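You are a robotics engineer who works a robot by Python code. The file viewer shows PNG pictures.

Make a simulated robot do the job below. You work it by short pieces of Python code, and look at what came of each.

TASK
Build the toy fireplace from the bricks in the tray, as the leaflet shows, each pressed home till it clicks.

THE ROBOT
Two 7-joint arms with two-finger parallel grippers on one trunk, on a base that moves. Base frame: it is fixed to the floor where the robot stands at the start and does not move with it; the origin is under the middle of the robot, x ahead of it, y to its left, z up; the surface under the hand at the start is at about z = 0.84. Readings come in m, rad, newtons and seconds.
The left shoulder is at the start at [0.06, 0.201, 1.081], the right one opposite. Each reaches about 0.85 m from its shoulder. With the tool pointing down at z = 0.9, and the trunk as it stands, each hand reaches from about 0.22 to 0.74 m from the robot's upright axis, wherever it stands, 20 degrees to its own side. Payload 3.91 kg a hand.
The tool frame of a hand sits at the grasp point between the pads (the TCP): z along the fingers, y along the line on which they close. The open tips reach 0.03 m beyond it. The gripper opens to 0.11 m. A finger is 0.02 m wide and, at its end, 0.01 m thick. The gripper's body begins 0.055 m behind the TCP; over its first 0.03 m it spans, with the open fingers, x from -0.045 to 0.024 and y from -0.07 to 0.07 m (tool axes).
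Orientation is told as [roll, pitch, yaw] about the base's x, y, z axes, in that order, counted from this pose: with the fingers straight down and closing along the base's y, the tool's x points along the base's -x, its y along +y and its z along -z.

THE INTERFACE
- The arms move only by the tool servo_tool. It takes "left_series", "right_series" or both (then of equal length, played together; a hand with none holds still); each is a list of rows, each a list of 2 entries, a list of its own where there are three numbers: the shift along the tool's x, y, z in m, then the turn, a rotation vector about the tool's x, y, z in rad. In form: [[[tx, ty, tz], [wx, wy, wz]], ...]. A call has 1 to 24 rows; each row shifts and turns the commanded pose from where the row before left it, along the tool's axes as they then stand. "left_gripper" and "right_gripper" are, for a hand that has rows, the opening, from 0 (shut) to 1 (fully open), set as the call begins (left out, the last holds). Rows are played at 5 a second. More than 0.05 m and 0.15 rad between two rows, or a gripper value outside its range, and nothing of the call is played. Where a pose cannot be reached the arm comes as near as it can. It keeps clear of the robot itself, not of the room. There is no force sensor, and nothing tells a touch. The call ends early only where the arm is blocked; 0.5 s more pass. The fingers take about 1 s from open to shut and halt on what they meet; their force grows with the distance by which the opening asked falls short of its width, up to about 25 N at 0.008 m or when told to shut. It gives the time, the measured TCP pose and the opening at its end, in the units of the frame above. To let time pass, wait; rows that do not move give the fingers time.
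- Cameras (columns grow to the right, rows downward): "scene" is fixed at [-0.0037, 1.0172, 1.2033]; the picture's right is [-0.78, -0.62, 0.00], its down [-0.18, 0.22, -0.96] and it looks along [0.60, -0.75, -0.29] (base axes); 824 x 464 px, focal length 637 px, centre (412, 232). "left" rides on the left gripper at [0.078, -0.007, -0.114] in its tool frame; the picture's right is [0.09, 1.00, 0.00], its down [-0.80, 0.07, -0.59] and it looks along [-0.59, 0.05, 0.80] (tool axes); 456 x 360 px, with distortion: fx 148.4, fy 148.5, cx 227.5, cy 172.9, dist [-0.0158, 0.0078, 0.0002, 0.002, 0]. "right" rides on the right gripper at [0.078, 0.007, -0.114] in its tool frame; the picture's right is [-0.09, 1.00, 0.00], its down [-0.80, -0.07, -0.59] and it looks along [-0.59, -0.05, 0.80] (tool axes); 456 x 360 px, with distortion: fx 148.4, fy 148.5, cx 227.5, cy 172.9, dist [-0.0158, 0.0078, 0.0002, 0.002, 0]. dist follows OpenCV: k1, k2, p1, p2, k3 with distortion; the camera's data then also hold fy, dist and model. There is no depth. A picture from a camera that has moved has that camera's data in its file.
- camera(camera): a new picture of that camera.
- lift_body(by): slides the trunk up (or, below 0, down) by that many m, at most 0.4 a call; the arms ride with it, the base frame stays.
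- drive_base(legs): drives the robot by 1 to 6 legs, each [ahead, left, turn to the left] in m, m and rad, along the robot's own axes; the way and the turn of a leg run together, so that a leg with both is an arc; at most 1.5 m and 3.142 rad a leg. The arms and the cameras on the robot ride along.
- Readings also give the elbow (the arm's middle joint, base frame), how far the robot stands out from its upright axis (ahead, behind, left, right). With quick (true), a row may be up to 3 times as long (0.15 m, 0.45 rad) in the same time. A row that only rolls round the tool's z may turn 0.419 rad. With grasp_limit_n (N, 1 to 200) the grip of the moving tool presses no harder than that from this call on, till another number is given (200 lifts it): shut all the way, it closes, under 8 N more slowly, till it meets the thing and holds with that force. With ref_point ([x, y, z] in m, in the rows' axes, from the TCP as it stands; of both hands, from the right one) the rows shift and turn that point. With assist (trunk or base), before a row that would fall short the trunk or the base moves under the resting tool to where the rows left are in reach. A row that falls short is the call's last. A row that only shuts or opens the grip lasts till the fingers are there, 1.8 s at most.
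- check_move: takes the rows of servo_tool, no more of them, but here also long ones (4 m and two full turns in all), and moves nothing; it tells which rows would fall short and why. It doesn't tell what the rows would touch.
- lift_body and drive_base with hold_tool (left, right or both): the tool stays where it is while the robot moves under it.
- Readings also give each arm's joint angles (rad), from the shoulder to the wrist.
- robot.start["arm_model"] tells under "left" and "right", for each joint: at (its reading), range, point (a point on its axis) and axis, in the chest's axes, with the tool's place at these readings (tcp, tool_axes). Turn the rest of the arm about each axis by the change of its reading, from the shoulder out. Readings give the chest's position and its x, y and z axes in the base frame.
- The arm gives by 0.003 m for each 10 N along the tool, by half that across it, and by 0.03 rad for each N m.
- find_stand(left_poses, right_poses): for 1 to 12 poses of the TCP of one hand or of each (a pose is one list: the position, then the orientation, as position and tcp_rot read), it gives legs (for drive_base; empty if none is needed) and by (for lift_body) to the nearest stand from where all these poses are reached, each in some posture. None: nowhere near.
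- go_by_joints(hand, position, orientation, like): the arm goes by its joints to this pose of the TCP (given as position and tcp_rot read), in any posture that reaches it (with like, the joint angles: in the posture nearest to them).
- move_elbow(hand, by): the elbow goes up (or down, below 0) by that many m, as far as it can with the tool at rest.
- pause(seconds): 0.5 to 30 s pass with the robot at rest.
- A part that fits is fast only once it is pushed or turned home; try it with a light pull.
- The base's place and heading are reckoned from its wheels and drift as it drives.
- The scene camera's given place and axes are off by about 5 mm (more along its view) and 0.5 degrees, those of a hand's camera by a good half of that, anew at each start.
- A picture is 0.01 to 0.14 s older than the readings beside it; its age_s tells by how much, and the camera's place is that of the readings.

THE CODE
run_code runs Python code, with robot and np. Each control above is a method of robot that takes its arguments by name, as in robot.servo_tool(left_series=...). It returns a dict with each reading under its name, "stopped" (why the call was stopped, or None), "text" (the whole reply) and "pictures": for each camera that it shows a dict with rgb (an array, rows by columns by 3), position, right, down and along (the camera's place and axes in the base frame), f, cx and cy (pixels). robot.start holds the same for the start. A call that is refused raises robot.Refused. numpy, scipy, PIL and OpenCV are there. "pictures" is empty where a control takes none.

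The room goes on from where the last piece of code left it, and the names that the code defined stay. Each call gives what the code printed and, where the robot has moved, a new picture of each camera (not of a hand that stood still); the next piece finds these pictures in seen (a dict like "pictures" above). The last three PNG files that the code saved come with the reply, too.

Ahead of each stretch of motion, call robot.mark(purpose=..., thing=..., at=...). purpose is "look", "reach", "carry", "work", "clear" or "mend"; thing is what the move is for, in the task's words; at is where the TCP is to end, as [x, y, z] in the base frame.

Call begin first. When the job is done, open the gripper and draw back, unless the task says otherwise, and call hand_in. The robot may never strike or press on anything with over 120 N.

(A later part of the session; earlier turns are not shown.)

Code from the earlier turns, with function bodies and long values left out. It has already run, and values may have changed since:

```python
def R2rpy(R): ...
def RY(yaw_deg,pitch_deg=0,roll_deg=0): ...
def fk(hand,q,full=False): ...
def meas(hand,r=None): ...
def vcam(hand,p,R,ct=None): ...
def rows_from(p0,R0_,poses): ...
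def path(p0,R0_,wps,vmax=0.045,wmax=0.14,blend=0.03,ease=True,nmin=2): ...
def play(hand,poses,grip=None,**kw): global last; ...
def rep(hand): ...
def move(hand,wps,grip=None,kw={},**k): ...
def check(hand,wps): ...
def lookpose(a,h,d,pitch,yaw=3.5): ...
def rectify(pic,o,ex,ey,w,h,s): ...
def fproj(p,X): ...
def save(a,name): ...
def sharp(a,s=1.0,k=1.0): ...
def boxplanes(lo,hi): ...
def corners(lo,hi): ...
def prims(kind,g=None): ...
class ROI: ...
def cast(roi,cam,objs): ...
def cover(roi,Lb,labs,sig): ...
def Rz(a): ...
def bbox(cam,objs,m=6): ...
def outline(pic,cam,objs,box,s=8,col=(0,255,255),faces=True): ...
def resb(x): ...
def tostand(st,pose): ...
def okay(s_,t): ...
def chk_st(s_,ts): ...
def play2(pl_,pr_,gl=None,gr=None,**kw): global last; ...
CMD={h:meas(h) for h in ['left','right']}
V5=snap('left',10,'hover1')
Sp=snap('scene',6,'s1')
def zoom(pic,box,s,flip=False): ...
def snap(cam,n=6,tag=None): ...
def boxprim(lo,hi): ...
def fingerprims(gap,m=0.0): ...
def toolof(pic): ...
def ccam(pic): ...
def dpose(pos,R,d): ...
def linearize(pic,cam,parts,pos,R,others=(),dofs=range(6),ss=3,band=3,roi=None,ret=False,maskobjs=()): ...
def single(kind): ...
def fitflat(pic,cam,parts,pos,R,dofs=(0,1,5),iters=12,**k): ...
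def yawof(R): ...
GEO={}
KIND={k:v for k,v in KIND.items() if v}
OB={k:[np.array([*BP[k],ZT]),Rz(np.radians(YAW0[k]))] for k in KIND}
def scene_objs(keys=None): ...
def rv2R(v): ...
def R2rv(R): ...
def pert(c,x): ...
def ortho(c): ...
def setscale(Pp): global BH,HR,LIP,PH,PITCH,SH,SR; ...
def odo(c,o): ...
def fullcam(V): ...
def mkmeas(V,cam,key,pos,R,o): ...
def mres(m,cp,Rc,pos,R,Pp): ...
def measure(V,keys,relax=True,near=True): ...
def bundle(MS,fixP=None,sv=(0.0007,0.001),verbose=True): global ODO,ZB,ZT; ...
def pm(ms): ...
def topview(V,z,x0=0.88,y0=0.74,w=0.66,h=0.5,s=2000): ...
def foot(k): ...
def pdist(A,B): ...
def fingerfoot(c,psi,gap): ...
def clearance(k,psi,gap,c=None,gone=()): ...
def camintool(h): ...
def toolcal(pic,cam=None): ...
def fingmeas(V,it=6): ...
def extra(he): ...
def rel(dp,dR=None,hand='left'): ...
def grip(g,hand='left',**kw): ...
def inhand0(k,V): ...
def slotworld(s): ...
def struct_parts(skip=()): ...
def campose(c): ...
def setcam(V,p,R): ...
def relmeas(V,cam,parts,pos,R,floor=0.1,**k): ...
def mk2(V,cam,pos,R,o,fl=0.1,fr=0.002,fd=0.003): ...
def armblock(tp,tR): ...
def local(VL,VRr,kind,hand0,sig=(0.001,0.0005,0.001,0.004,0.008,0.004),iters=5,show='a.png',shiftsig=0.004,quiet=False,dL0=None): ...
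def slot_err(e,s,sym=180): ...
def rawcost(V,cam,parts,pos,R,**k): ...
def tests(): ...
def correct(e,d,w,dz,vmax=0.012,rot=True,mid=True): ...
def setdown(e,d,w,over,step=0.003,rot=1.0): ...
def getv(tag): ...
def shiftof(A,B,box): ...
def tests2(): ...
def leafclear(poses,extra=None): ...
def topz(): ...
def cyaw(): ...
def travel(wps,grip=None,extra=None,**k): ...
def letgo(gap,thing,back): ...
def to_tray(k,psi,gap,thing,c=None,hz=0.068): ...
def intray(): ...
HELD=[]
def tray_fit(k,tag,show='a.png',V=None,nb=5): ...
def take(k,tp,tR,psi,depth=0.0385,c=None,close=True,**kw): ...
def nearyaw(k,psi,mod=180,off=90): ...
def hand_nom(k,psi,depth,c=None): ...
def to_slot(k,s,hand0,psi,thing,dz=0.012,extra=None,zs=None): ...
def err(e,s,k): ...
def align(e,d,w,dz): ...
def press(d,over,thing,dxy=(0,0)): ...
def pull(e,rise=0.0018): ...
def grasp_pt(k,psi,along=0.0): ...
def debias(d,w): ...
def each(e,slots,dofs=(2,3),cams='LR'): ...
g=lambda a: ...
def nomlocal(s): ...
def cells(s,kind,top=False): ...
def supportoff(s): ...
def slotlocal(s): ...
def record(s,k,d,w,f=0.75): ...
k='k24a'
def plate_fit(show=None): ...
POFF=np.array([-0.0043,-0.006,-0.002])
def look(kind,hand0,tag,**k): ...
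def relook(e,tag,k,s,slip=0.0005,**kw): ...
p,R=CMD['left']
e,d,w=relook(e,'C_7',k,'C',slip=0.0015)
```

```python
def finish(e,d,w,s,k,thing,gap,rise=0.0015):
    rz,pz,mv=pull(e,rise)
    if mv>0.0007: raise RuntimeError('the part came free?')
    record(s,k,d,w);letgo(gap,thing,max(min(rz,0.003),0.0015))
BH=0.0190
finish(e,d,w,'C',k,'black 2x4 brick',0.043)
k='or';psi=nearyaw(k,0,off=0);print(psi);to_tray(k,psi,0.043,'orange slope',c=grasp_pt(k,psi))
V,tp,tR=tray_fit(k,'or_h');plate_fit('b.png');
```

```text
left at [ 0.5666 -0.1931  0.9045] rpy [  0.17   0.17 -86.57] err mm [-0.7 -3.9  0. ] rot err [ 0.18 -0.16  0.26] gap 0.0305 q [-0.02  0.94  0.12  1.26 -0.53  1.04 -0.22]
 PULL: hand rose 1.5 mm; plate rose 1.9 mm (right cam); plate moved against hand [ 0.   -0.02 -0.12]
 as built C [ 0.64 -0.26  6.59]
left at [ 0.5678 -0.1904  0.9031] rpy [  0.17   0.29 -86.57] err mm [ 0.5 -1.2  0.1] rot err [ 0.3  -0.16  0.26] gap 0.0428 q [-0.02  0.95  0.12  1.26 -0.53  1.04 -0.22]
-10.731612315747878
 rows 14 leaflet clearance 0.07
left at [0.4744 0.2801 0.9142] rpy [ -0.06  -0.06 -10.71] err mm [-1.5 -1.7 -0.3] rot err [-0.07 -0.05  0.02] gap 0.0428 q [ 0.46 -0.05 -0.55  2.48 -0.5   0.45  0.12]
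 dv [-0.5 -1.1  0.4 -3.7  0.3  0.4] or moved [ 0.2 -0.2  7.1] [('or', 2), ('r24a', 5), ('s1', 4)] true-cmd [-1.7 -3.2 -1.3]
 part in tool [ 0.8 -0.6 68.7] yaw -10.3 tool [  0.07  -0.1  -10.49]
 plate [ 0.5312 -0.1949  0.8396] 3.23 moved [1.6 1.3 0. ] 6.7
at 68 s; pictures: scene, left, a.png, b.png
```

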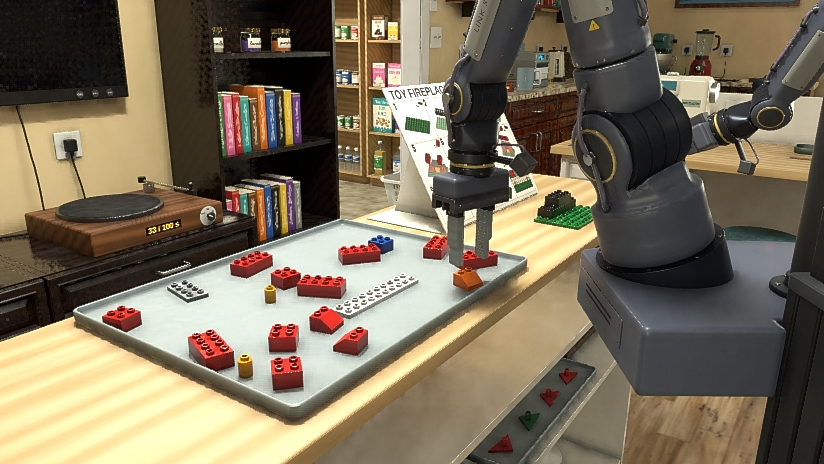

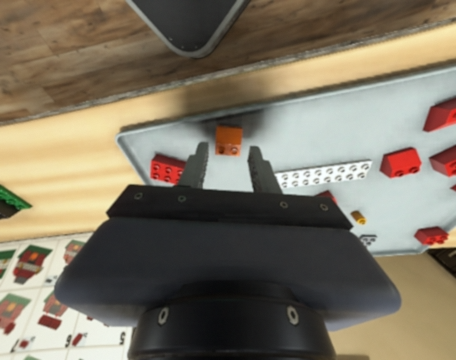

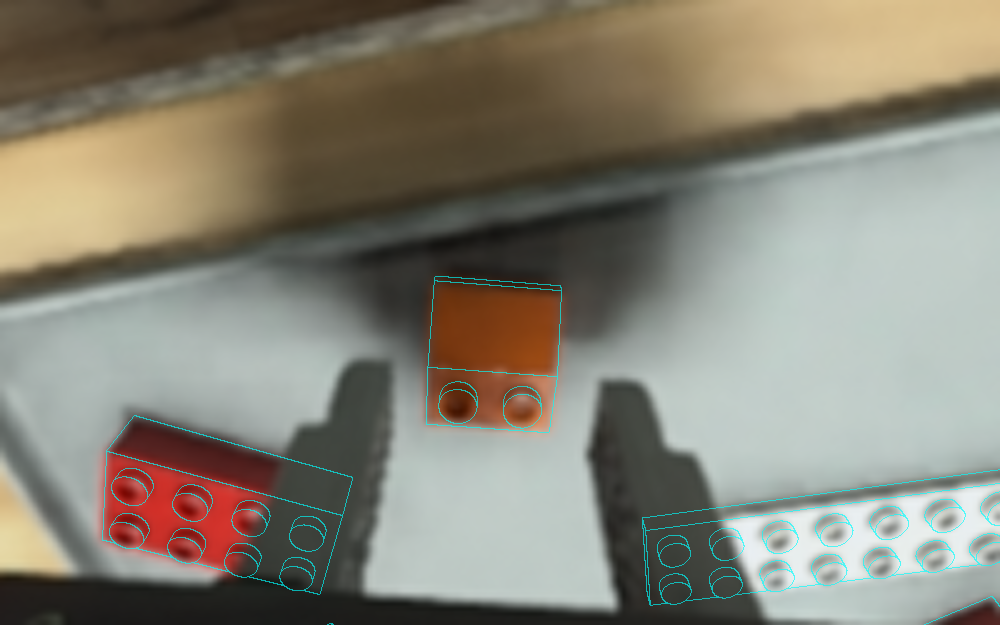

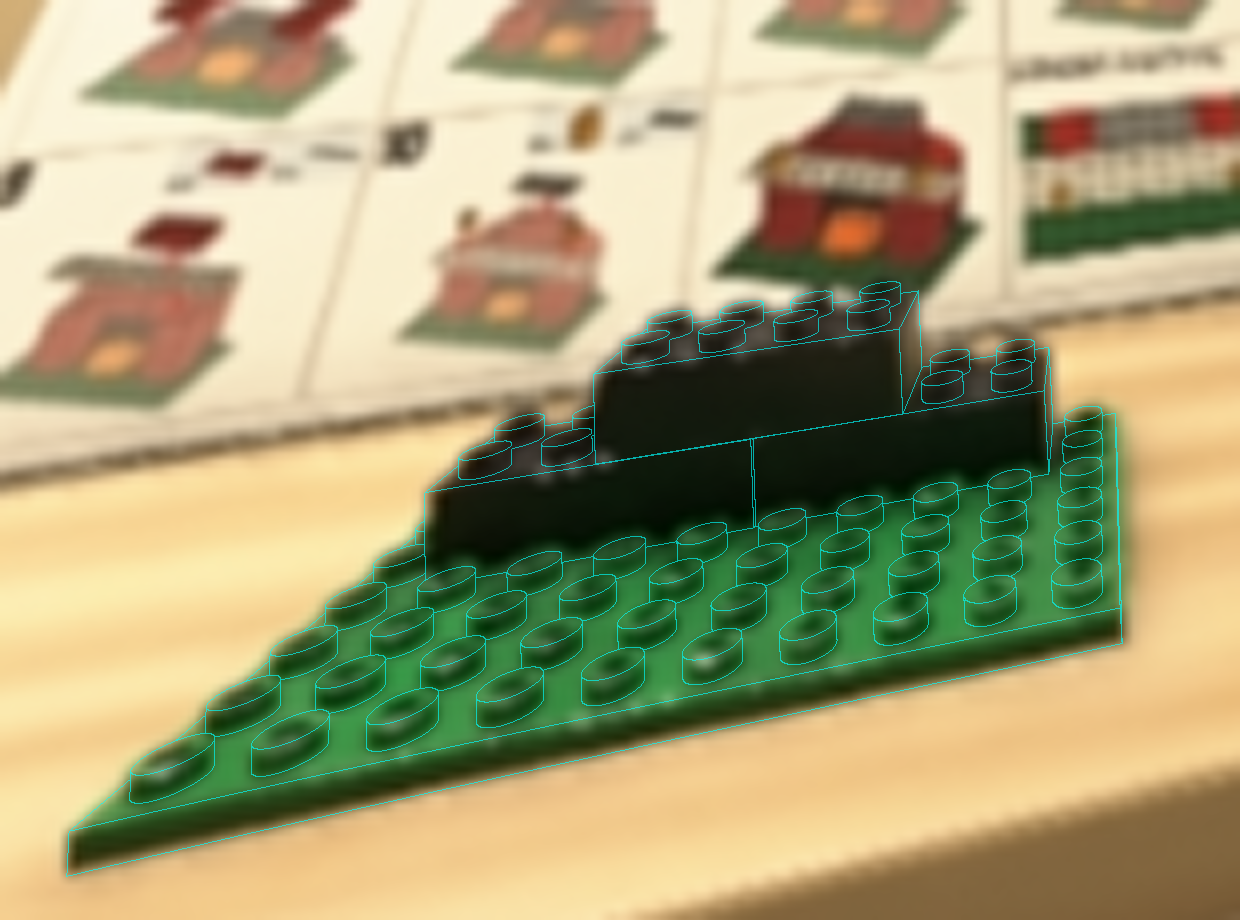

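```python
def to_slot(k,s,hand0,psi,thing,dz=0.011,side=(0,0),extra=None,zs=None):
    """psi: the tool's yaw at the slot, relative to the plate"""
    HELD[:]=[k];p,R=CMD['left'];y0=cyaw();psi=psi+yawof(OB['base'][1])+np.degrees(supportoff(s)[2])*0.5;Rn=RY(psi)
    sp,sR=slotworld(s);hov=sp+OB['base'][1]@[side[0],side[1],dz]-Rn@hand0[0]-POFF;zs=zs or max(topz()+hand0[0][2]+0.018,0.945,hov[2]+0.03)
    via=np.array([min(0.60,0.5*(p[0]+hov[0])),0.12,max(0.95,zs-0.005)]);f=np.linalg.norm((via-p)[:2]);f=f/(f+np.linalg.norm((hov-via)[:2]))
    wps=[(np.array([p[0],p[1],0.945]),R),(via,RY(y0+(psi-y0)*f)),(np.array([hov[0],hov[1],zs+0.008]),Rn),(hov,Rn)]
    robot.mark(purpose='carry',thing=thing,at=(sp-Rn@hand0[0]).tolist())
    travel(wps,blend=0.025,extra=extra)
POFF=np.array([-0.0042,-0.0065,-0.002])
psi=nearyaw(k,psi,off=0);c=grasp_pt(k,psi);take(k,tp,tR,psi,c=c,depth=0.0385)
hand0=hand_nom(k,psi,0.038,c);print(hand0)
to_slot(k,'O',hand0,0,'orange slope',side=(-0.005,0))
e=look(KIND[k],hand0,'O_h',dL0=POFF);d,w=debias(*err(e,'O',k))
```

```text
left at [0.476  0.2789 0.8856] rpy [ -0.06  -0.06 -10.71] err mm [-1.2 -2.6  0.8] rot err [-0.07 -0.05 -0.15] gap 0.0428 q [ 0.5   0.11 -0.57  2.49 -0.43  0.27  0.04]
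left at [0.4758 0.279  0.8855] rpy [ -0.06   0.06 -10.71] err mm [-1.4 -2.5  0.7] rot err [-0.05  0.07 -0.15] gap 0.0307 q [ 0.5   0.11 -0.57  2.49 -0.42  0.28  0.04]
(array([ 0.002 , -0.0005,  0.038 ]), array([[-1., -0.,  0.],
       [-0.,  1.,  0.],
       [ 0.,  0., -1.]]))
 rows 15 leaflet clearance 0.099
left at [ 0.5308 -0.191   0.8978] rpy [-0.    0.11  3.04] err mm [-1.5 -3.   0.9] rot err [-0.01  0.11 -0.19] gap 0.0304 q [-0.16  0.92 -0.03  1.38 -0.4   0.93  1.34]
 dL [-3.1 -4.6 -2.4 -2.  -2.5 -1.3] dR [-0.1 -0.1 -0.  -0.1  0.2 -1. ] dHand [ 0.7 -0.2 -0.8 -0.3 -4.   0.3] plate [-0.9 -0.6 -2.3] step 0.21 [('Ls', 2.5, 17.2), ('Lh', 1.1, 5.2), ('Rs', 0.7, 7.6), ('Rh', 0.7, 6.3)]
 true-reading [-1.6 -1.7 -3.3] true-cmd [-3.1 -4.6 -2.4] in hand [ 2.7 -0.7 37.2]
 part - slot O: mm [-3.73  2.09 11.4 ] deg [-0.12 -0.1  -0.01]
at 74 s; pictures: scene, left, a.png
```

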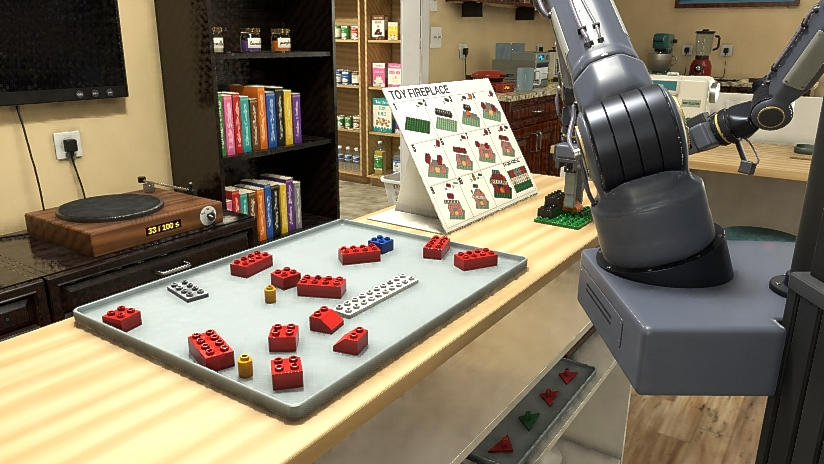

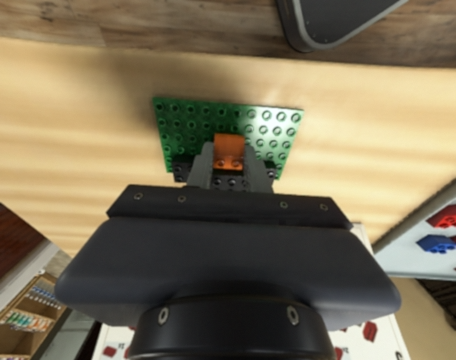

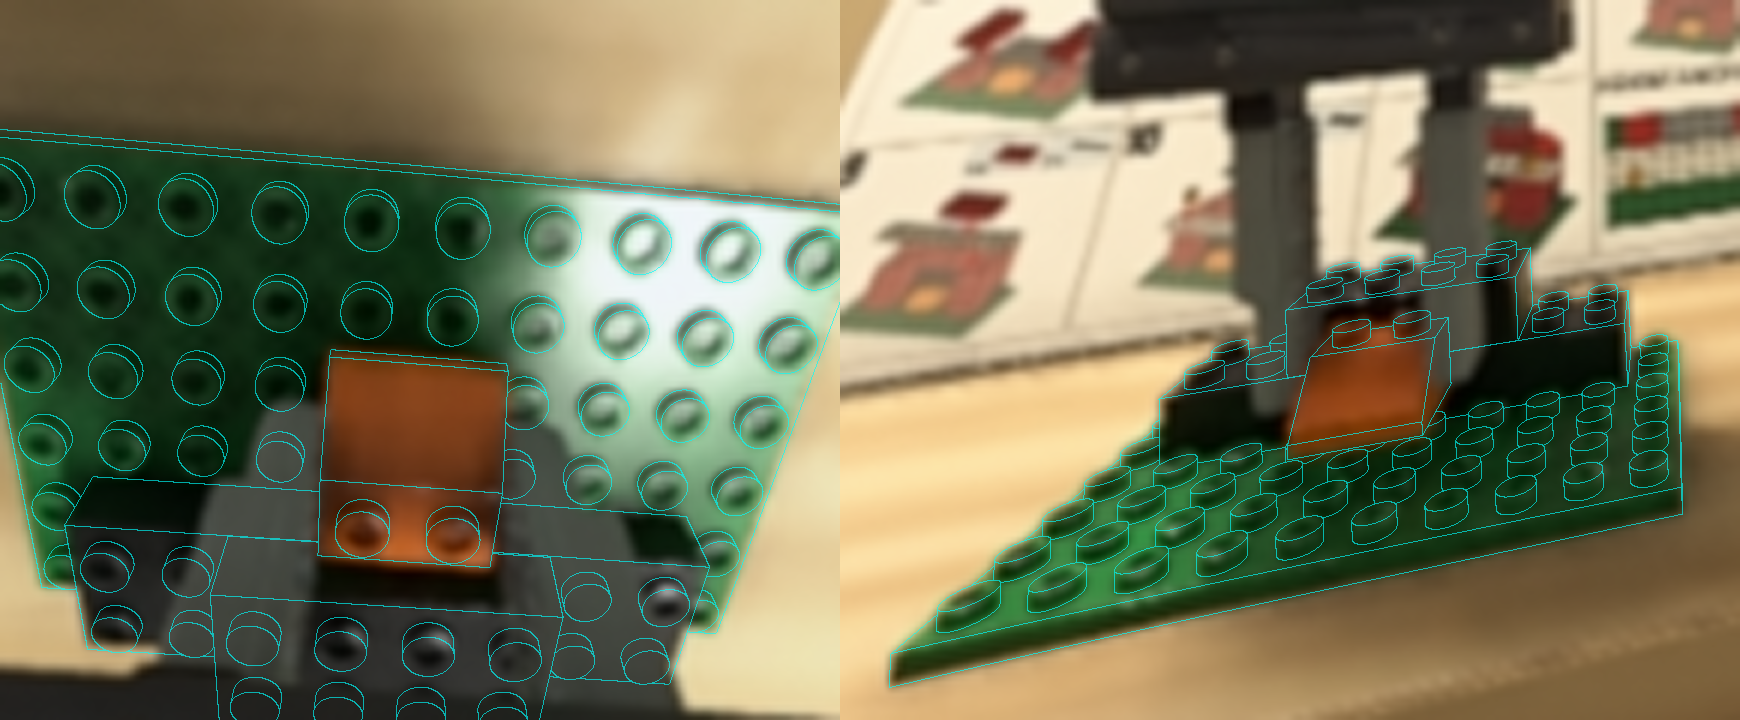

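```python
def seat(e,d,w,k,s,thing,over,tol=0.0006,aim=(0,0),first=True):
    aim=OB['base'][1]@[aim[0],aim[1],0]
    if first:
        align(e,d-aim,w,0.0058);e,d,w=relook(e,s+'_2',k,s,show=None)
        if np.hypot(*(d-aim)[:2])>0.001:
            align(e,d-aim,w,min(max(d[2],0.0052),0.0058));e,d,w=relook(e,s+'_2b',k,s,show=None)
    p,R=CMD['left'];robot.mark(purpose='work',thing=thing,at=(e['tp']-[0,0,d[2]]).tolist())
    q=p-np.r_[0.8*(d-aim)[:2],0];Rn=Rz(-w[2])@R if abs(w[2])>0.007 else R
    play('left',[(q-[0,0,z],Rn) for z in (0.0003,0.4*(d[2]-0.001),d[2]-0.001)]);rep('left')
    e,d,w=relook(e,s+'_t',k,s,show='a.png')
    if np.hypot(*(d-aim)[:2])>tol and d[2]>0.0030: print('NOT CENTRED');return e,d,w,False
    p,R=CMD['left'];tot=0.001+over;n=int(np.ceil(tot/0.0033))
    play('left',[(p-[0,0,tot*(i+1)/n],R) for i in range(n)]);rep('left')
    e,d,w=relook(e,s+'_p',k,s,slip=0.0015)
    return e,d,w,True
e,d,w,ok=seat(e,d,w,k,'O','orange slope',0.0095)
```

```text
left at [ 0.5362 -0.192   0.8918] rpy [-0.17  0.06  3.27] err mm [ 0.  -2.1  0.5] rot err [-0.17  0.05  0.04] gap 0.0304 q [-0.15  0.94 -0.03  1.35 -0.4   0.93  1.33]
 dL [-2.5 -4.6 -2.2 -3.4 -1.8 -1.8] dR [ 0.  -0.2  0.   0.   0.6 -1. ] dHand [ 0.2  0.2 -0.1  0.5 13.1  0.3] plate [0.2 0.3 1.9] step 0.19 [('Ls', 2.6, 16.4), ('Lh', 2.6, 5.5), ('Rs', 1.1, 7.7), ('Rh', 0.6, 6.3)]
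 true-reading [-2.5 -2.5 -2.7] true-cmd [-2.5 -4.6 -2.2] in hand [ 3.  -0.5 37.1]
 part - slot O: mm [ 0.12 -0.1   6.13] deg [-0.18  0.85 -0.08]
left at [ 0.5363 -0.1925  0.8884] rpy [-0.11  0.    3.04] err mm [ 0.2 -2.6  2.2] rot err [-0.11 -0.01 -0.19] gap 0.0304 q [-0.15  0.94 -0.03  1.35 -0.4   0.93  1.33]
 dL [-2.4 -5.1  0.1 -3.1 -1.2 -1.4] dR [ 0.  -0.1 -0.  -0.5  0.6 -1. ] dHand [ 0.1  0.  -0.1  0.6  1.2 -0.8] plate [ 0.3 -0.5  1.1] step 0.08 [('Ls', 2.2, 17.1), ('Lh', 0.5, 6.3), ('Rs', 1.5, 7.8), ('Rh', 0.5, 6.4)]
 true-reading [-2.7 -2.5 -2. ] true-cmd [-2.4 -5.1  0.1] in hand [ 3.1 -0.5 36.9]
 part - slot O: mm [-0.34 -0.04  3.52] deg [-0.18  0.17 -0.03]
left at [ 0.5366 -0.1937  0.8856] rpy [-0.11  0.    3.27] err mm [ 0.5 -3.8  9.9] rot err [-0.11 -0.01  0.04] gap 0.0306 q [-0.15  0.96 -0.04  1.35 -0.4   0.92  1.33]
 dL [-2.3 -5.7  8.4 -2.4  0.  -1.4] dR [-0.  -0.  -0.  -0.2  0.5 -0.8] dHand [ 0.2 -0.1 -1.  -1.7 18.1  1.2] plate [ 0.5 -0.5 -1.3] step 0.2 [('Ls', 3.6, 16.8), ('Lh', 3.1, 5.9), ('Rs', 1.6, 7.7), ('Rh', 12.2, 5.7)]
 true-reading [-2.8 -1.8 -1.5] true-cmd [-2.3 -5.7  8.4] in hand [ 3.3 -0.5 35.9]
 part - slot O: mm [-0.96 -0.21  2.26] deg [-0.04  1.19 -0.19]
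at 76 s; pictures: scene, left, a.png
```

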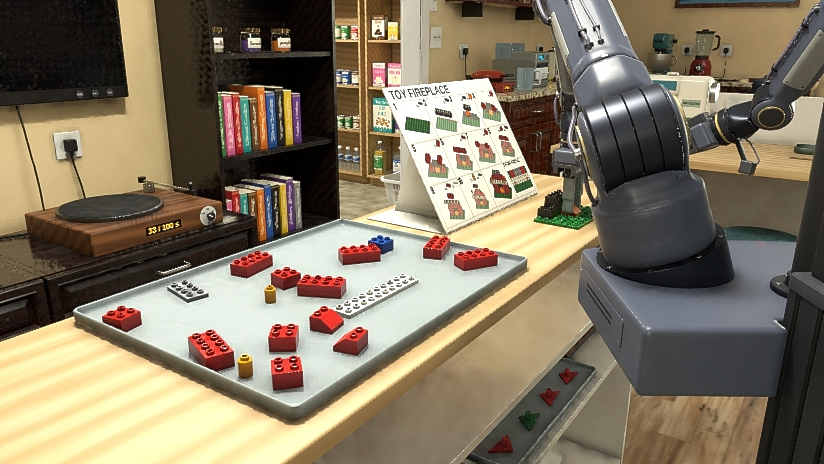

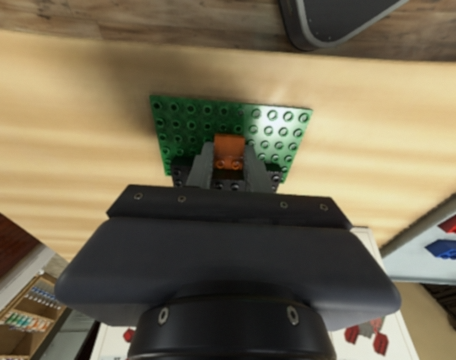

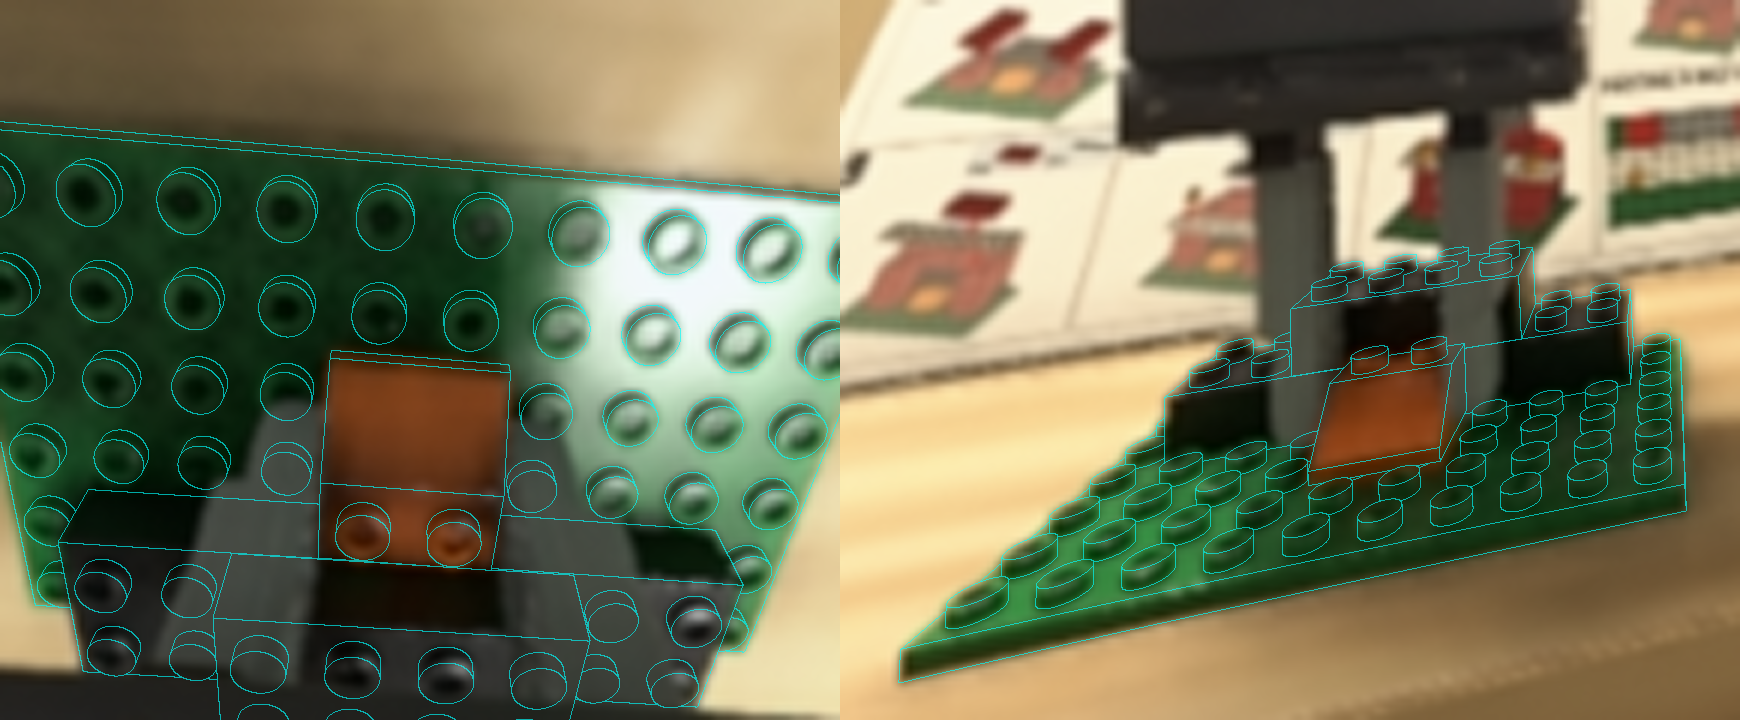

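```python
def refit(e,k,s,sig=(0.001,0.0005,0.002,0.004,0.1,0.004),iters=7,**kw):
    e2=local(e['VL'],e['VR'],KIND[k],e['hand'],sig=sig,iters=iters,dL0=e['tp']-e['VL']['cmd'],**kw);e=dict(e);e.update(e2);print(' in hand',(e['hand'][0]*1e3).round(1));return (e,*debias(*err(e,s,k)))
e,d,w=refit(e,k,'O')
save(np.concatenate([g(zoom(getv(t_),(285,62,345,112),10,True)) for t_ in ('O_2R','O_tR','O_pR')],1),'b.png')
```

```text
dL [-2.9 -5.8  8.  -2.8 -1.  -1.5] dR [ 0.  -0.1  0.1  0.1  0.4 -0.9] dHand [  0.9  -0.    0.7  -0.8 132.6   0.6] plate [-0.6 -0.2  0.6] step 0.34 [('Ls', 2.4, 16.8), ('Lh', 1.0, 5.8), ('Rs', 0.9, 7.8), ('Rh', 4.0, 4.8)]
 in hand [ 4.2 -0.6 36.5]
 part - slot O: mm [-1.86 -0.13  1.28] deg [-0.02  8.73 -0.27]
at 76 s; pictures: a.png, b.png
```

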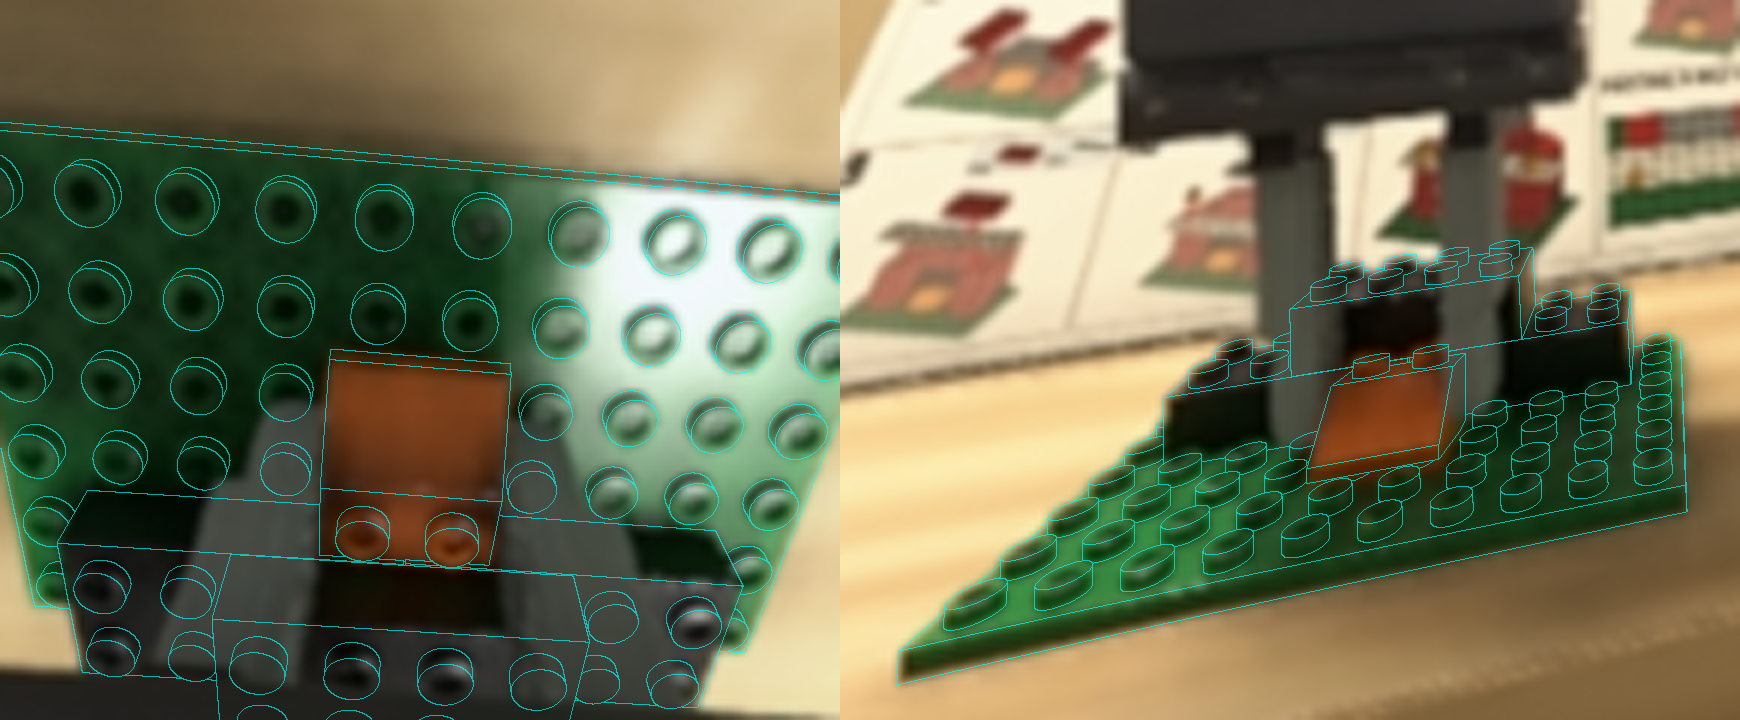

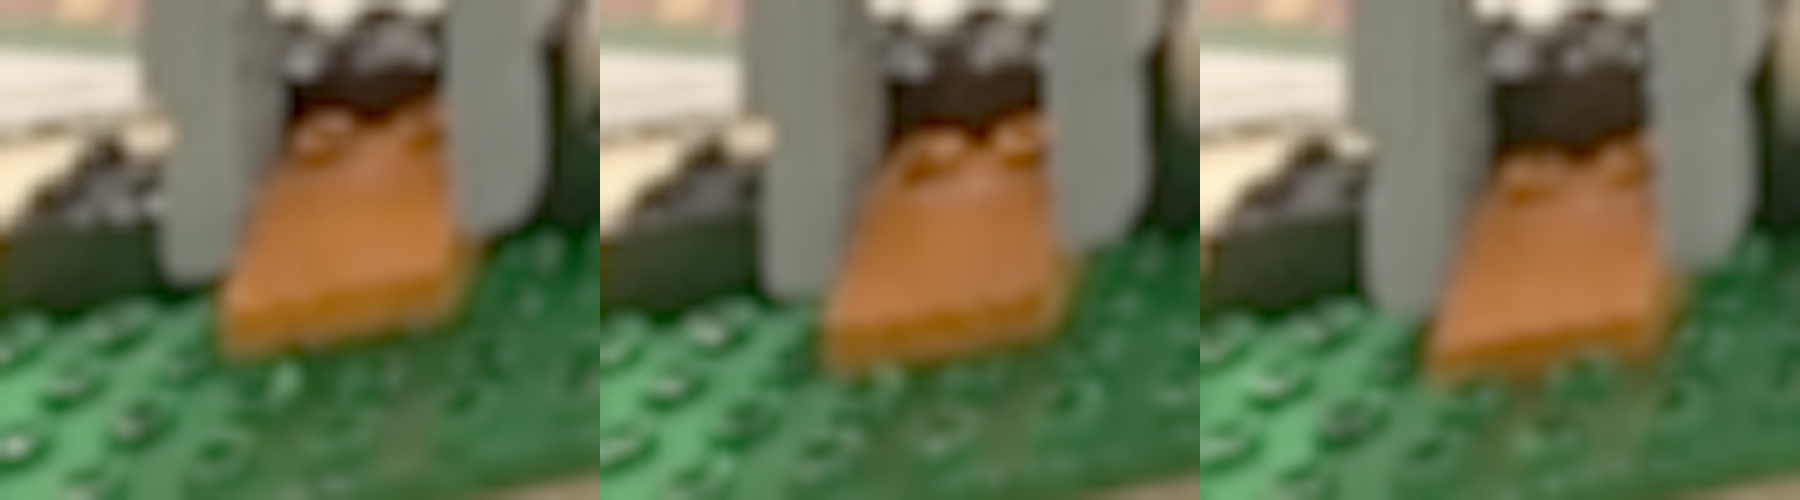

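```python
p,R=CMD['left'];play('left',[(p-[0,0,0.002],R),(p-[0,0,0.004],R)]);rep('left')
def relook2(e,tag,k,s,**kw):
    dL0=(e['tp']+meas('left')[0]-meas('left',e['VL']['read'])[0])-CMD['left'][0];kw.setdefault('iters',7)
    e=look(KIND[k],e['hand'],tag,sig=(0.0012,0.0004,0.002,0.004,0.1,0.004),dL0=dL0,**kw);return (e,*debias(*err(e,s,k)))
e,d,w=relook2(e,'O_p2',k,'O')
save(np.concatenate([g(zoom(getv(t_),(285,62,345,112),10,True)) for t_ in ('O_tR','O_pR','O_p2R')],1),'b.png')
```

```text
left at [ 0.5354 -0.192   0.8855] rpy [-0.06 -0.11  3.15] err mm [-0.7 -2.1 13.8] rot err [-0.05 -0.12 -0.08] gap 0.0307 q [-0.15  0.96 -0.04  1.35 -0.4   0.92  1.33]
 dL [-3.3 -5.6 11.1 -3.1 -2.2 -1.9] dR [ 0.1 -0.2 -0.1  0.7  0.8 -0.9] dHand [-0.5  0.2  0.  -0.9 57.6  1.8] plate [-0.4  0.1  0.7] step 0.13 [('Ls', 2.0, 16.5), ('Lh', 5.7, 5.6), ('Rs', 0.9, 7.8), ('Rh', 2.8, 5.1)]
 true-reading [-2.6 -3.5 -2.7] true-cmd [-3.3 -5.6 11.1] in hand [ 3.8 -0.4 36.6]
 part - slot O: mm [-1.19  0.07  0.28] deg [-0.02 11.74 -0.27]
at 77 s; pictures: scene, a.png, b.png
```

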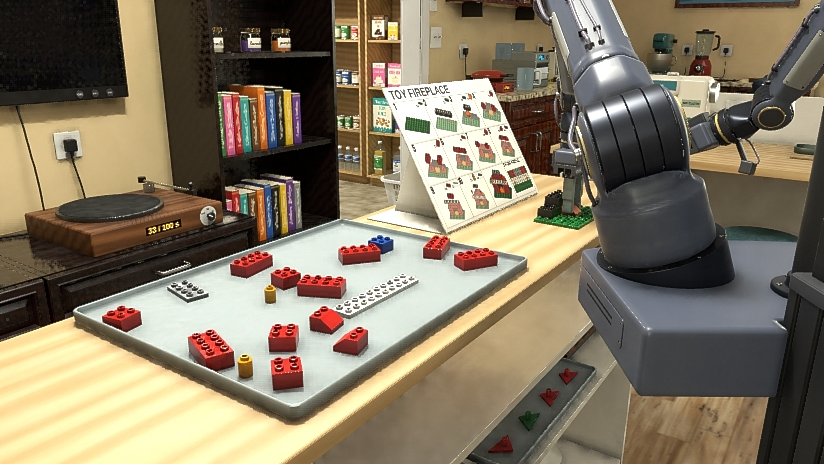

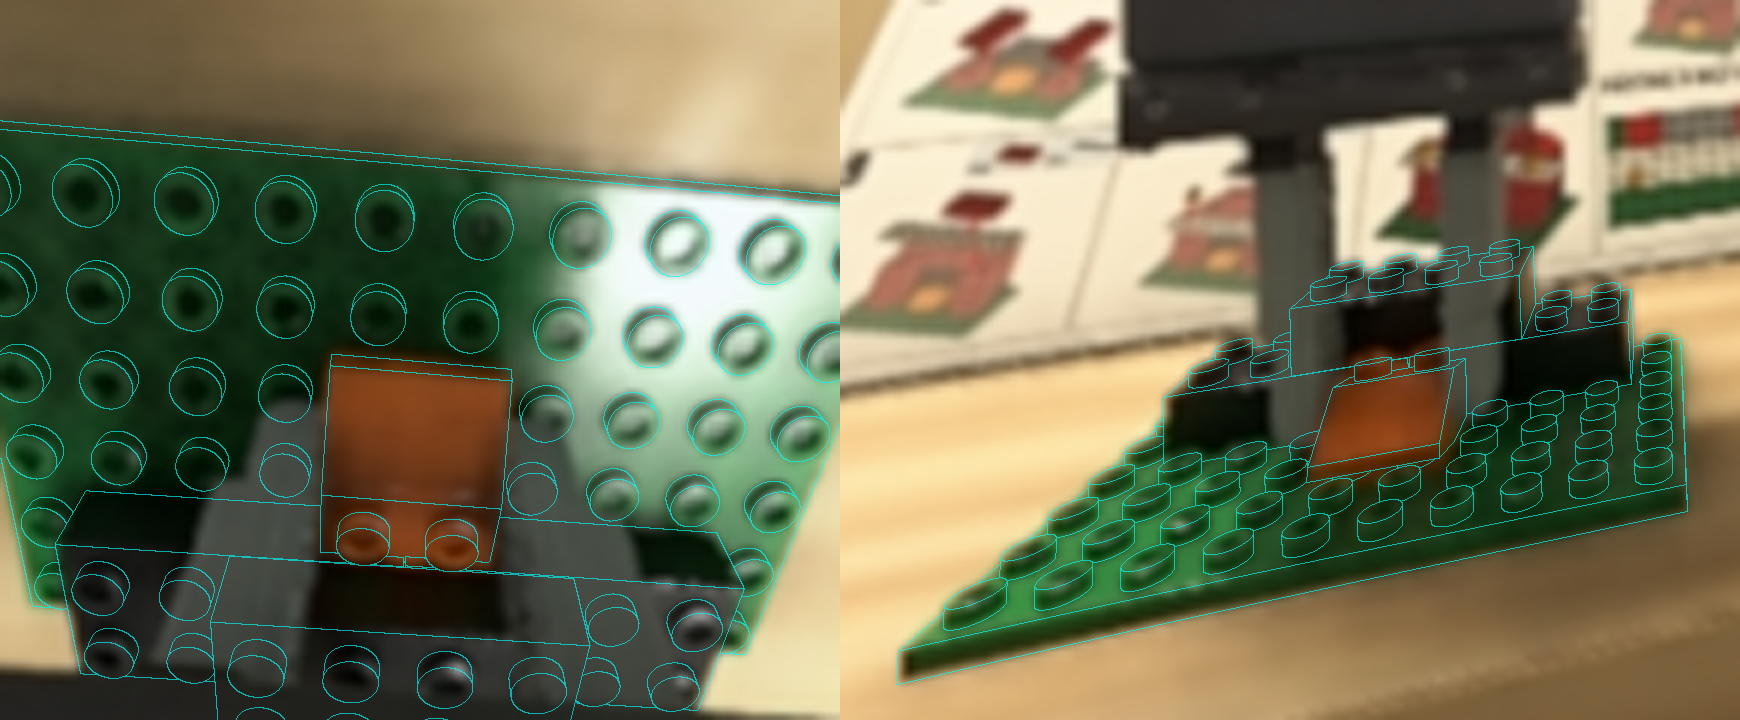

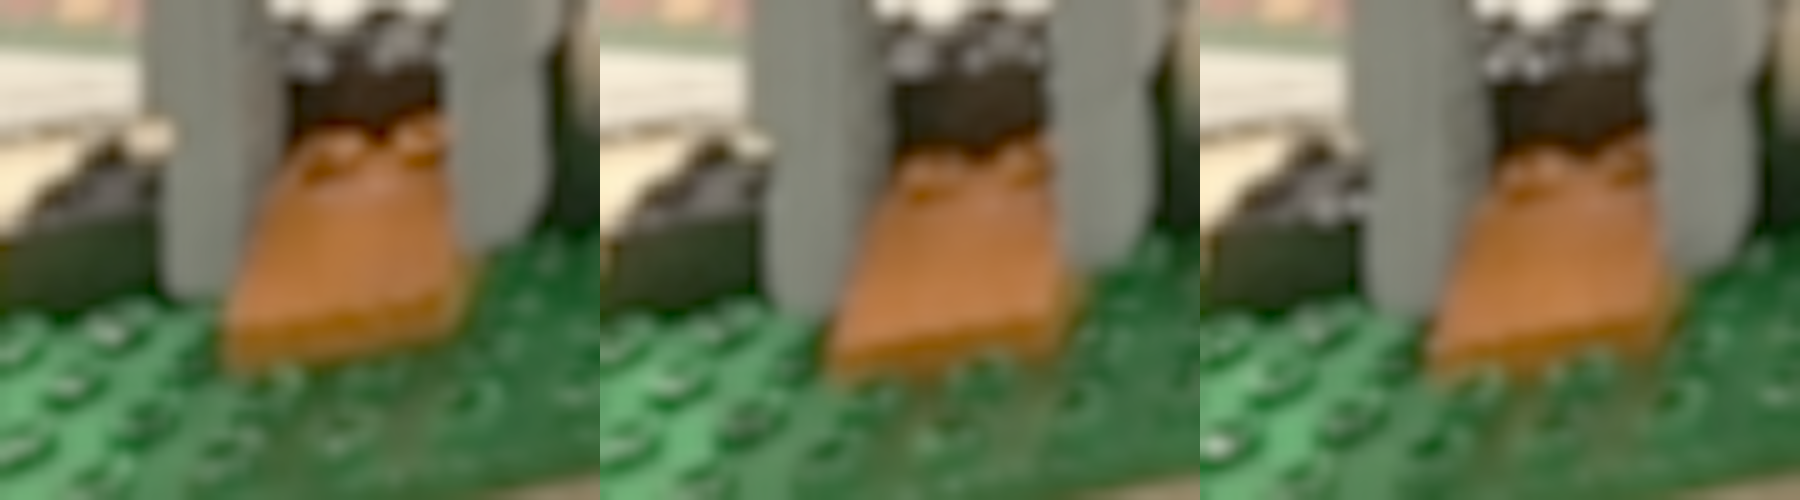

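```python
A=np.concatenate([g(zoom(getv(t_),(205,122,255,182),9)) for t_ in ('O_h','O_2','O_t','O_p2')],1)
for y_ in range(0,540,45): A[y_,:]=(0,255,255)
save(A,'b.png')
for t_ in ('O_2','O_t','O_p','O_p2'):
    V_=getv(t_);a=V_['rgb'][122:182,220:238].mean(1);r_=a[:,0]-a[:,2];print(t_,np.round(r_[6:22]),np.round(r_[40:54]))
for V_,k_ in ((getv('k24a_h'),'s1'),(getv('k24a_h'),'s2'),(Sp,'s1'),(Sp,'s2'),(getv('k24b_h'),'s1')):
    out=[]
    for lip in (0.0028,0.0036,0.0044,0.0052,0.006):
        GEO['LIP']=lip;p_,R_,o=fitflat(V_,fullcam(V_),single('sl'),*OB[k_],iters=4);out.append(round(linearize(V_,fullcam(V_),single('sl'),p_,R_,dofs=())['cost'],3))
    print(V_['tag'],k_,out)
GEO.pop('LIP')
```

```text
O_2 [  1.   1.   1.   2.  10.  28.  54.  78.  94. 103. 108. 111. 111. 111. 109. 107.] [82. 85. 89. 93. 94. 90. 75. 51. 28. 23. 22. 21. 18. 13.]
O_t [ -1.  -0.   1.   3.  11.  29.  55.  79.  94. 102. 106. 108. 108. 109. 108. 106.] [86. 90. 94. 97. 99. 94. 78. 52. 28. 22. 20. 20. 21. 19.]
O_p [-2. -2. -1.  1.  7. 20. 40. 59. 74. 85. 92. 96. 98. 98. 99. 98.] [76. 79. 82. 84. 83. 79. 65. 43. 23. 16. 15. 16. 17. 18.]
O_p2 [ -2.  -2.  -1.   2.   7.  19.  38.  60.  78.  92. 102. 107. 109. 109. 108. 106.] [83. 88. 92. 95. 96. 91. 78. 54. 30. 19. 17. 17. 18. 18.]
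k24a_h s1 [0.63, 0.621, 0.61, 0.597, 0.599]
k24a_h s2 [0.459, 0.459, 0.454, 0.447, 0.447]
s1 s1 [1.311, 1.223, 1.154, 1.092, 1.032]
s1 s2 [1.384, 1.35, 1.312, 1.276, 1.209]
k24b_h s1 [0.491, 0.454, 0.417, 0.38, 0.351]
at 77 s; pictures: b.png
```

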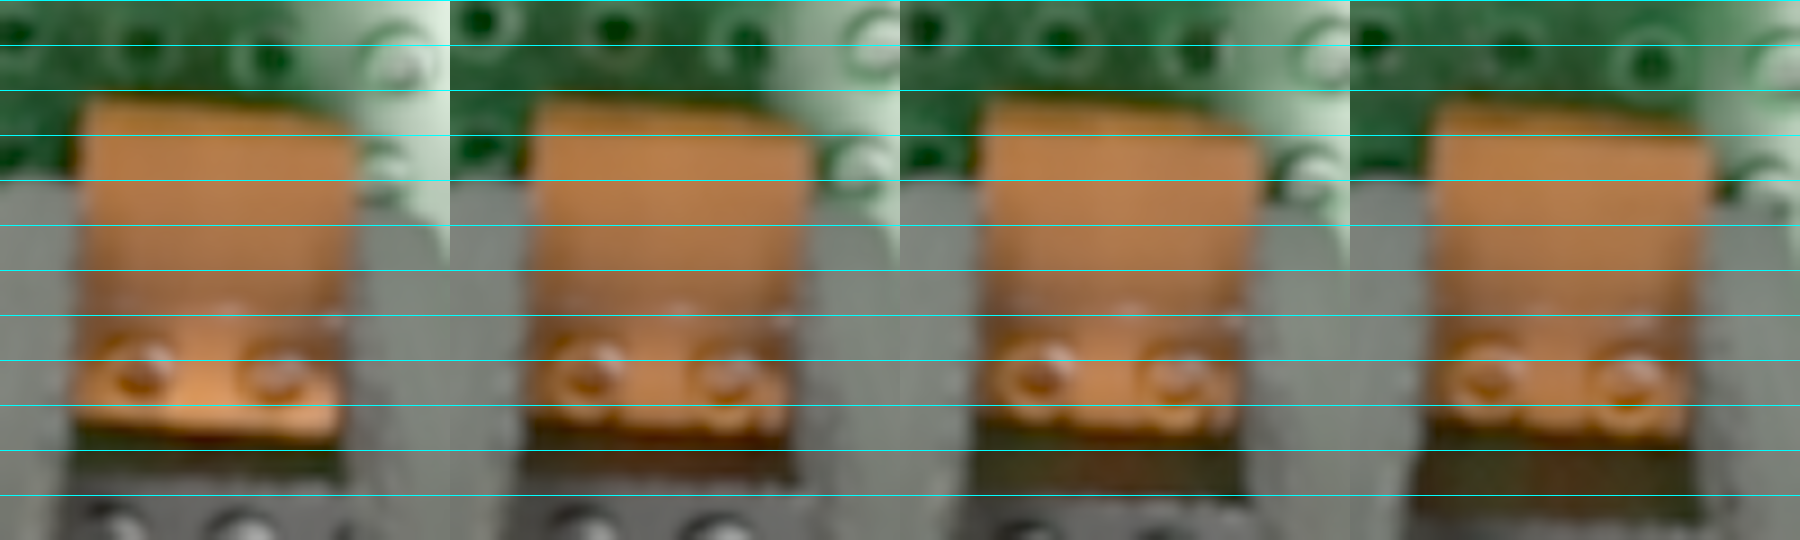

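```python
for V_,k_ in ((getv('k24a_h'),'s1'),(Sp,'s1'),(Sp,'s2'),(Sp,'or'),(getv('k24b_h'),'s1'),(V5,'s2')):
    out=[]
    for lip in (0.005,0.0057,0.0064,0.0071,0.008,0.009):
        GEO['LIP']=lip;p_,R_,o=fitflat(V_,fullcam(V_),single('sl'),*OB[k_],iters=4);out.append(round(linearize(V_,fullcam(V_),single('sl'),p_,R_,dofs=())['cost'],3))
    print(V_['tag'],k_,out)
GEO['LIP']=0.0064
keep=[*OB['base']]
for t_,dl in (('O_2',[-.0025,-.0046,-.0022]),('O_t',[-.0024,-.0051,.0001]),('O_p',[-.0025,-.0057,.0082]),('O_p2',[-.003,-.0056,.0115])):
    e2=local(getv(t_),getv(t_+'R'),'sl',(np.array([0.0028,-0.0005,0.037]),hand0[1]),sig=(0.001,0.0005,0.0015,0.004,0.06,0.004),iters=7,dL0=np.array(dl));print(t_,e2['hand'][0]);d,w=debias(*err(e2,'O',k))
e.update(e2)
```

```text
k24a_h s1 [0.6, 0.594, 0.6, 0.598, 0.6, 0.61]
s1 s1 [1.111, 1.054, 1.025, 1.006, 1.021, 1.092]
s1 s2 [1.287, 1.225, 1.194, 1.192, 1.222, 1.253]
s1 or [1.569, 1.515, 1.469, 1.453, 1.478, 1.543]
k24b_h s1 [0.389, 0.362, 0.343, 0.376, 0.427, 0.475]
hover1 s2 [0.461, 0.441, 0.42, 0.438, 0.461, 0.5]
 dL [-2.6 -4.8 -2.2 -3.1 -1.9 -1.7] dR [-0.1 -0.1 -0.   0.1  0.4 -1.1] dHand [ 0.1 -0.   0.1  1.3 11.7 -0.9] plate [ 0.2  0.9 -1.1] step 0.08 [('Ls', 2.4, 16.3), ('Lh', 1.2, 4.9), ('Rs', 1.1, 7.7), ('Rh', 0.3, 4.0)]
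O_2 [ 0.0029 -0.0005  0.0371]
 part - slot O: mm [ 0.12 -0.18  6.06] deg [-0.21  0.76 -0.  ]
 dL [-2.6 -5.1  0.3 -4.1 -0.9 -1.2] dR [ 0.  -0.1 -0.  -0.4  0.5 -1. ] dHand [ 0.1  0.   0.1  0.9  2.2 -1.2] plate [ 0.2 -0.4  2.6] step 0.04 [('Ls', 2.7, 17.1), ('Lh', 0.6, 5.8), ('Rs', 1.5, 7.8), ('Rh', 0.5, 4.7)]
O_t [ 0.0029 -0.0005  0.0371]
 part - slot O: mm [-0.18  0.03  3.43] deg [-0.25  0.25 -0.07]
 dL [-2.6 -5.6  7.5 -2.8 -1.2 -0.9] dR [ 0.   0.  -0.  -0.1  0.4 -1. ] dHand [ 0.3  0.   0.3  0.1 42.1 -0.4] plate [ 0.2 -0.4 -1.7] step 0.07 [('Ls', 1.4, 16.4), ('Lh', 0.5, 5.2), ('Rs', 1.4, 7.7), ('Rh', 1.5, 3.5)]
O_p [ 0.0031 -0.0005  0.0373]
 part - slot O: mm [-0.51 -0.05  0.06] deg [-0.17  2.5  -0.13]
 dL [-2.3 -5.7 11.  -3.  -3.6 -1.9] dR [-0.   0.  -0.1  0.1  0.6 -1.1] dHand [-0.   0.1  0.2 -1.1 54.4  0.9] plate [ 0.4 -0.1  0.4] step 0.16 [('Ls', 4.2, 16.3), ('Lh', 4.3, 5.1), ('Rs', 1.4, 7.4), ('Rh', 2.9, 4.2)]
O_p2 [ 0.0028 -0.0004  0.0372]
 part - slot O: mm [-0.07 -0.04 -0.46] deg [-0.16  2.84 -0.11]
at 77 s; pictures: a.png
```

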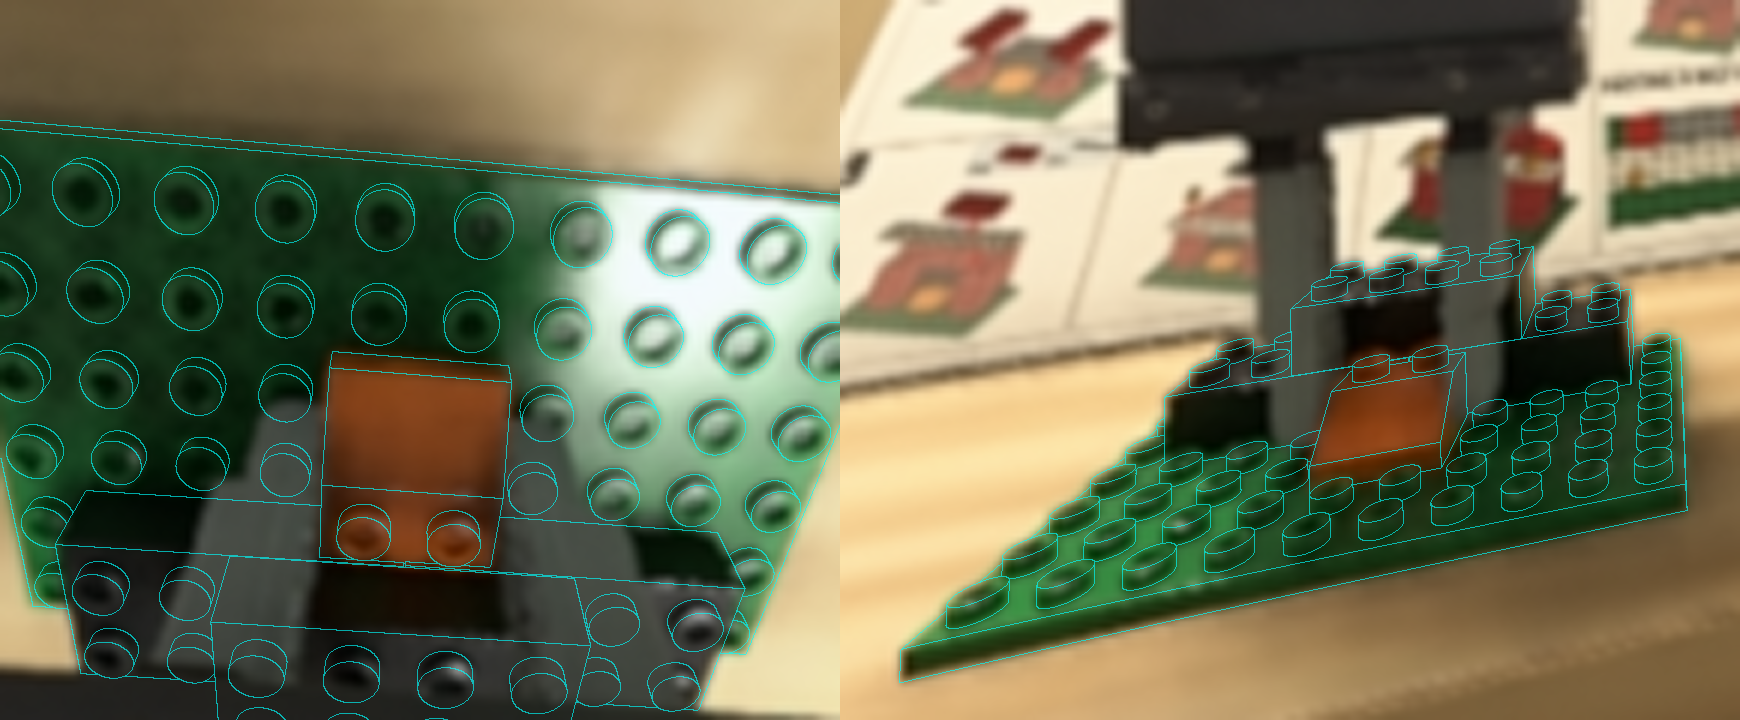

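```python
rz=pull(e,0.0018)
VLp=getv('pull');VRp=getv('pullR')
save(np.concatenate([g(zoom(getv(t_),(285,62,345,112),10,True)) for t_ in ('O_tR','O_p2R','pullR')],1),'b.png')
```

```text
left at [ 0.5349 -0.1917  0.8873] rpy [0.   0.   3.09] err mm [-1.2 -1.8  0. ] rot err [ 0.    0.   -0.14] gap 0.0307 q [-0.15  0.95 -0.04  1.36 -0.4   0.92  1.33]
 PULL: hand rose 1.8 mm; plate rose 0.5 mm (right cam); plate moved against hand [-0.12 -0.06  0.1 ]
at 78 s; pictures: scene, b.png
```

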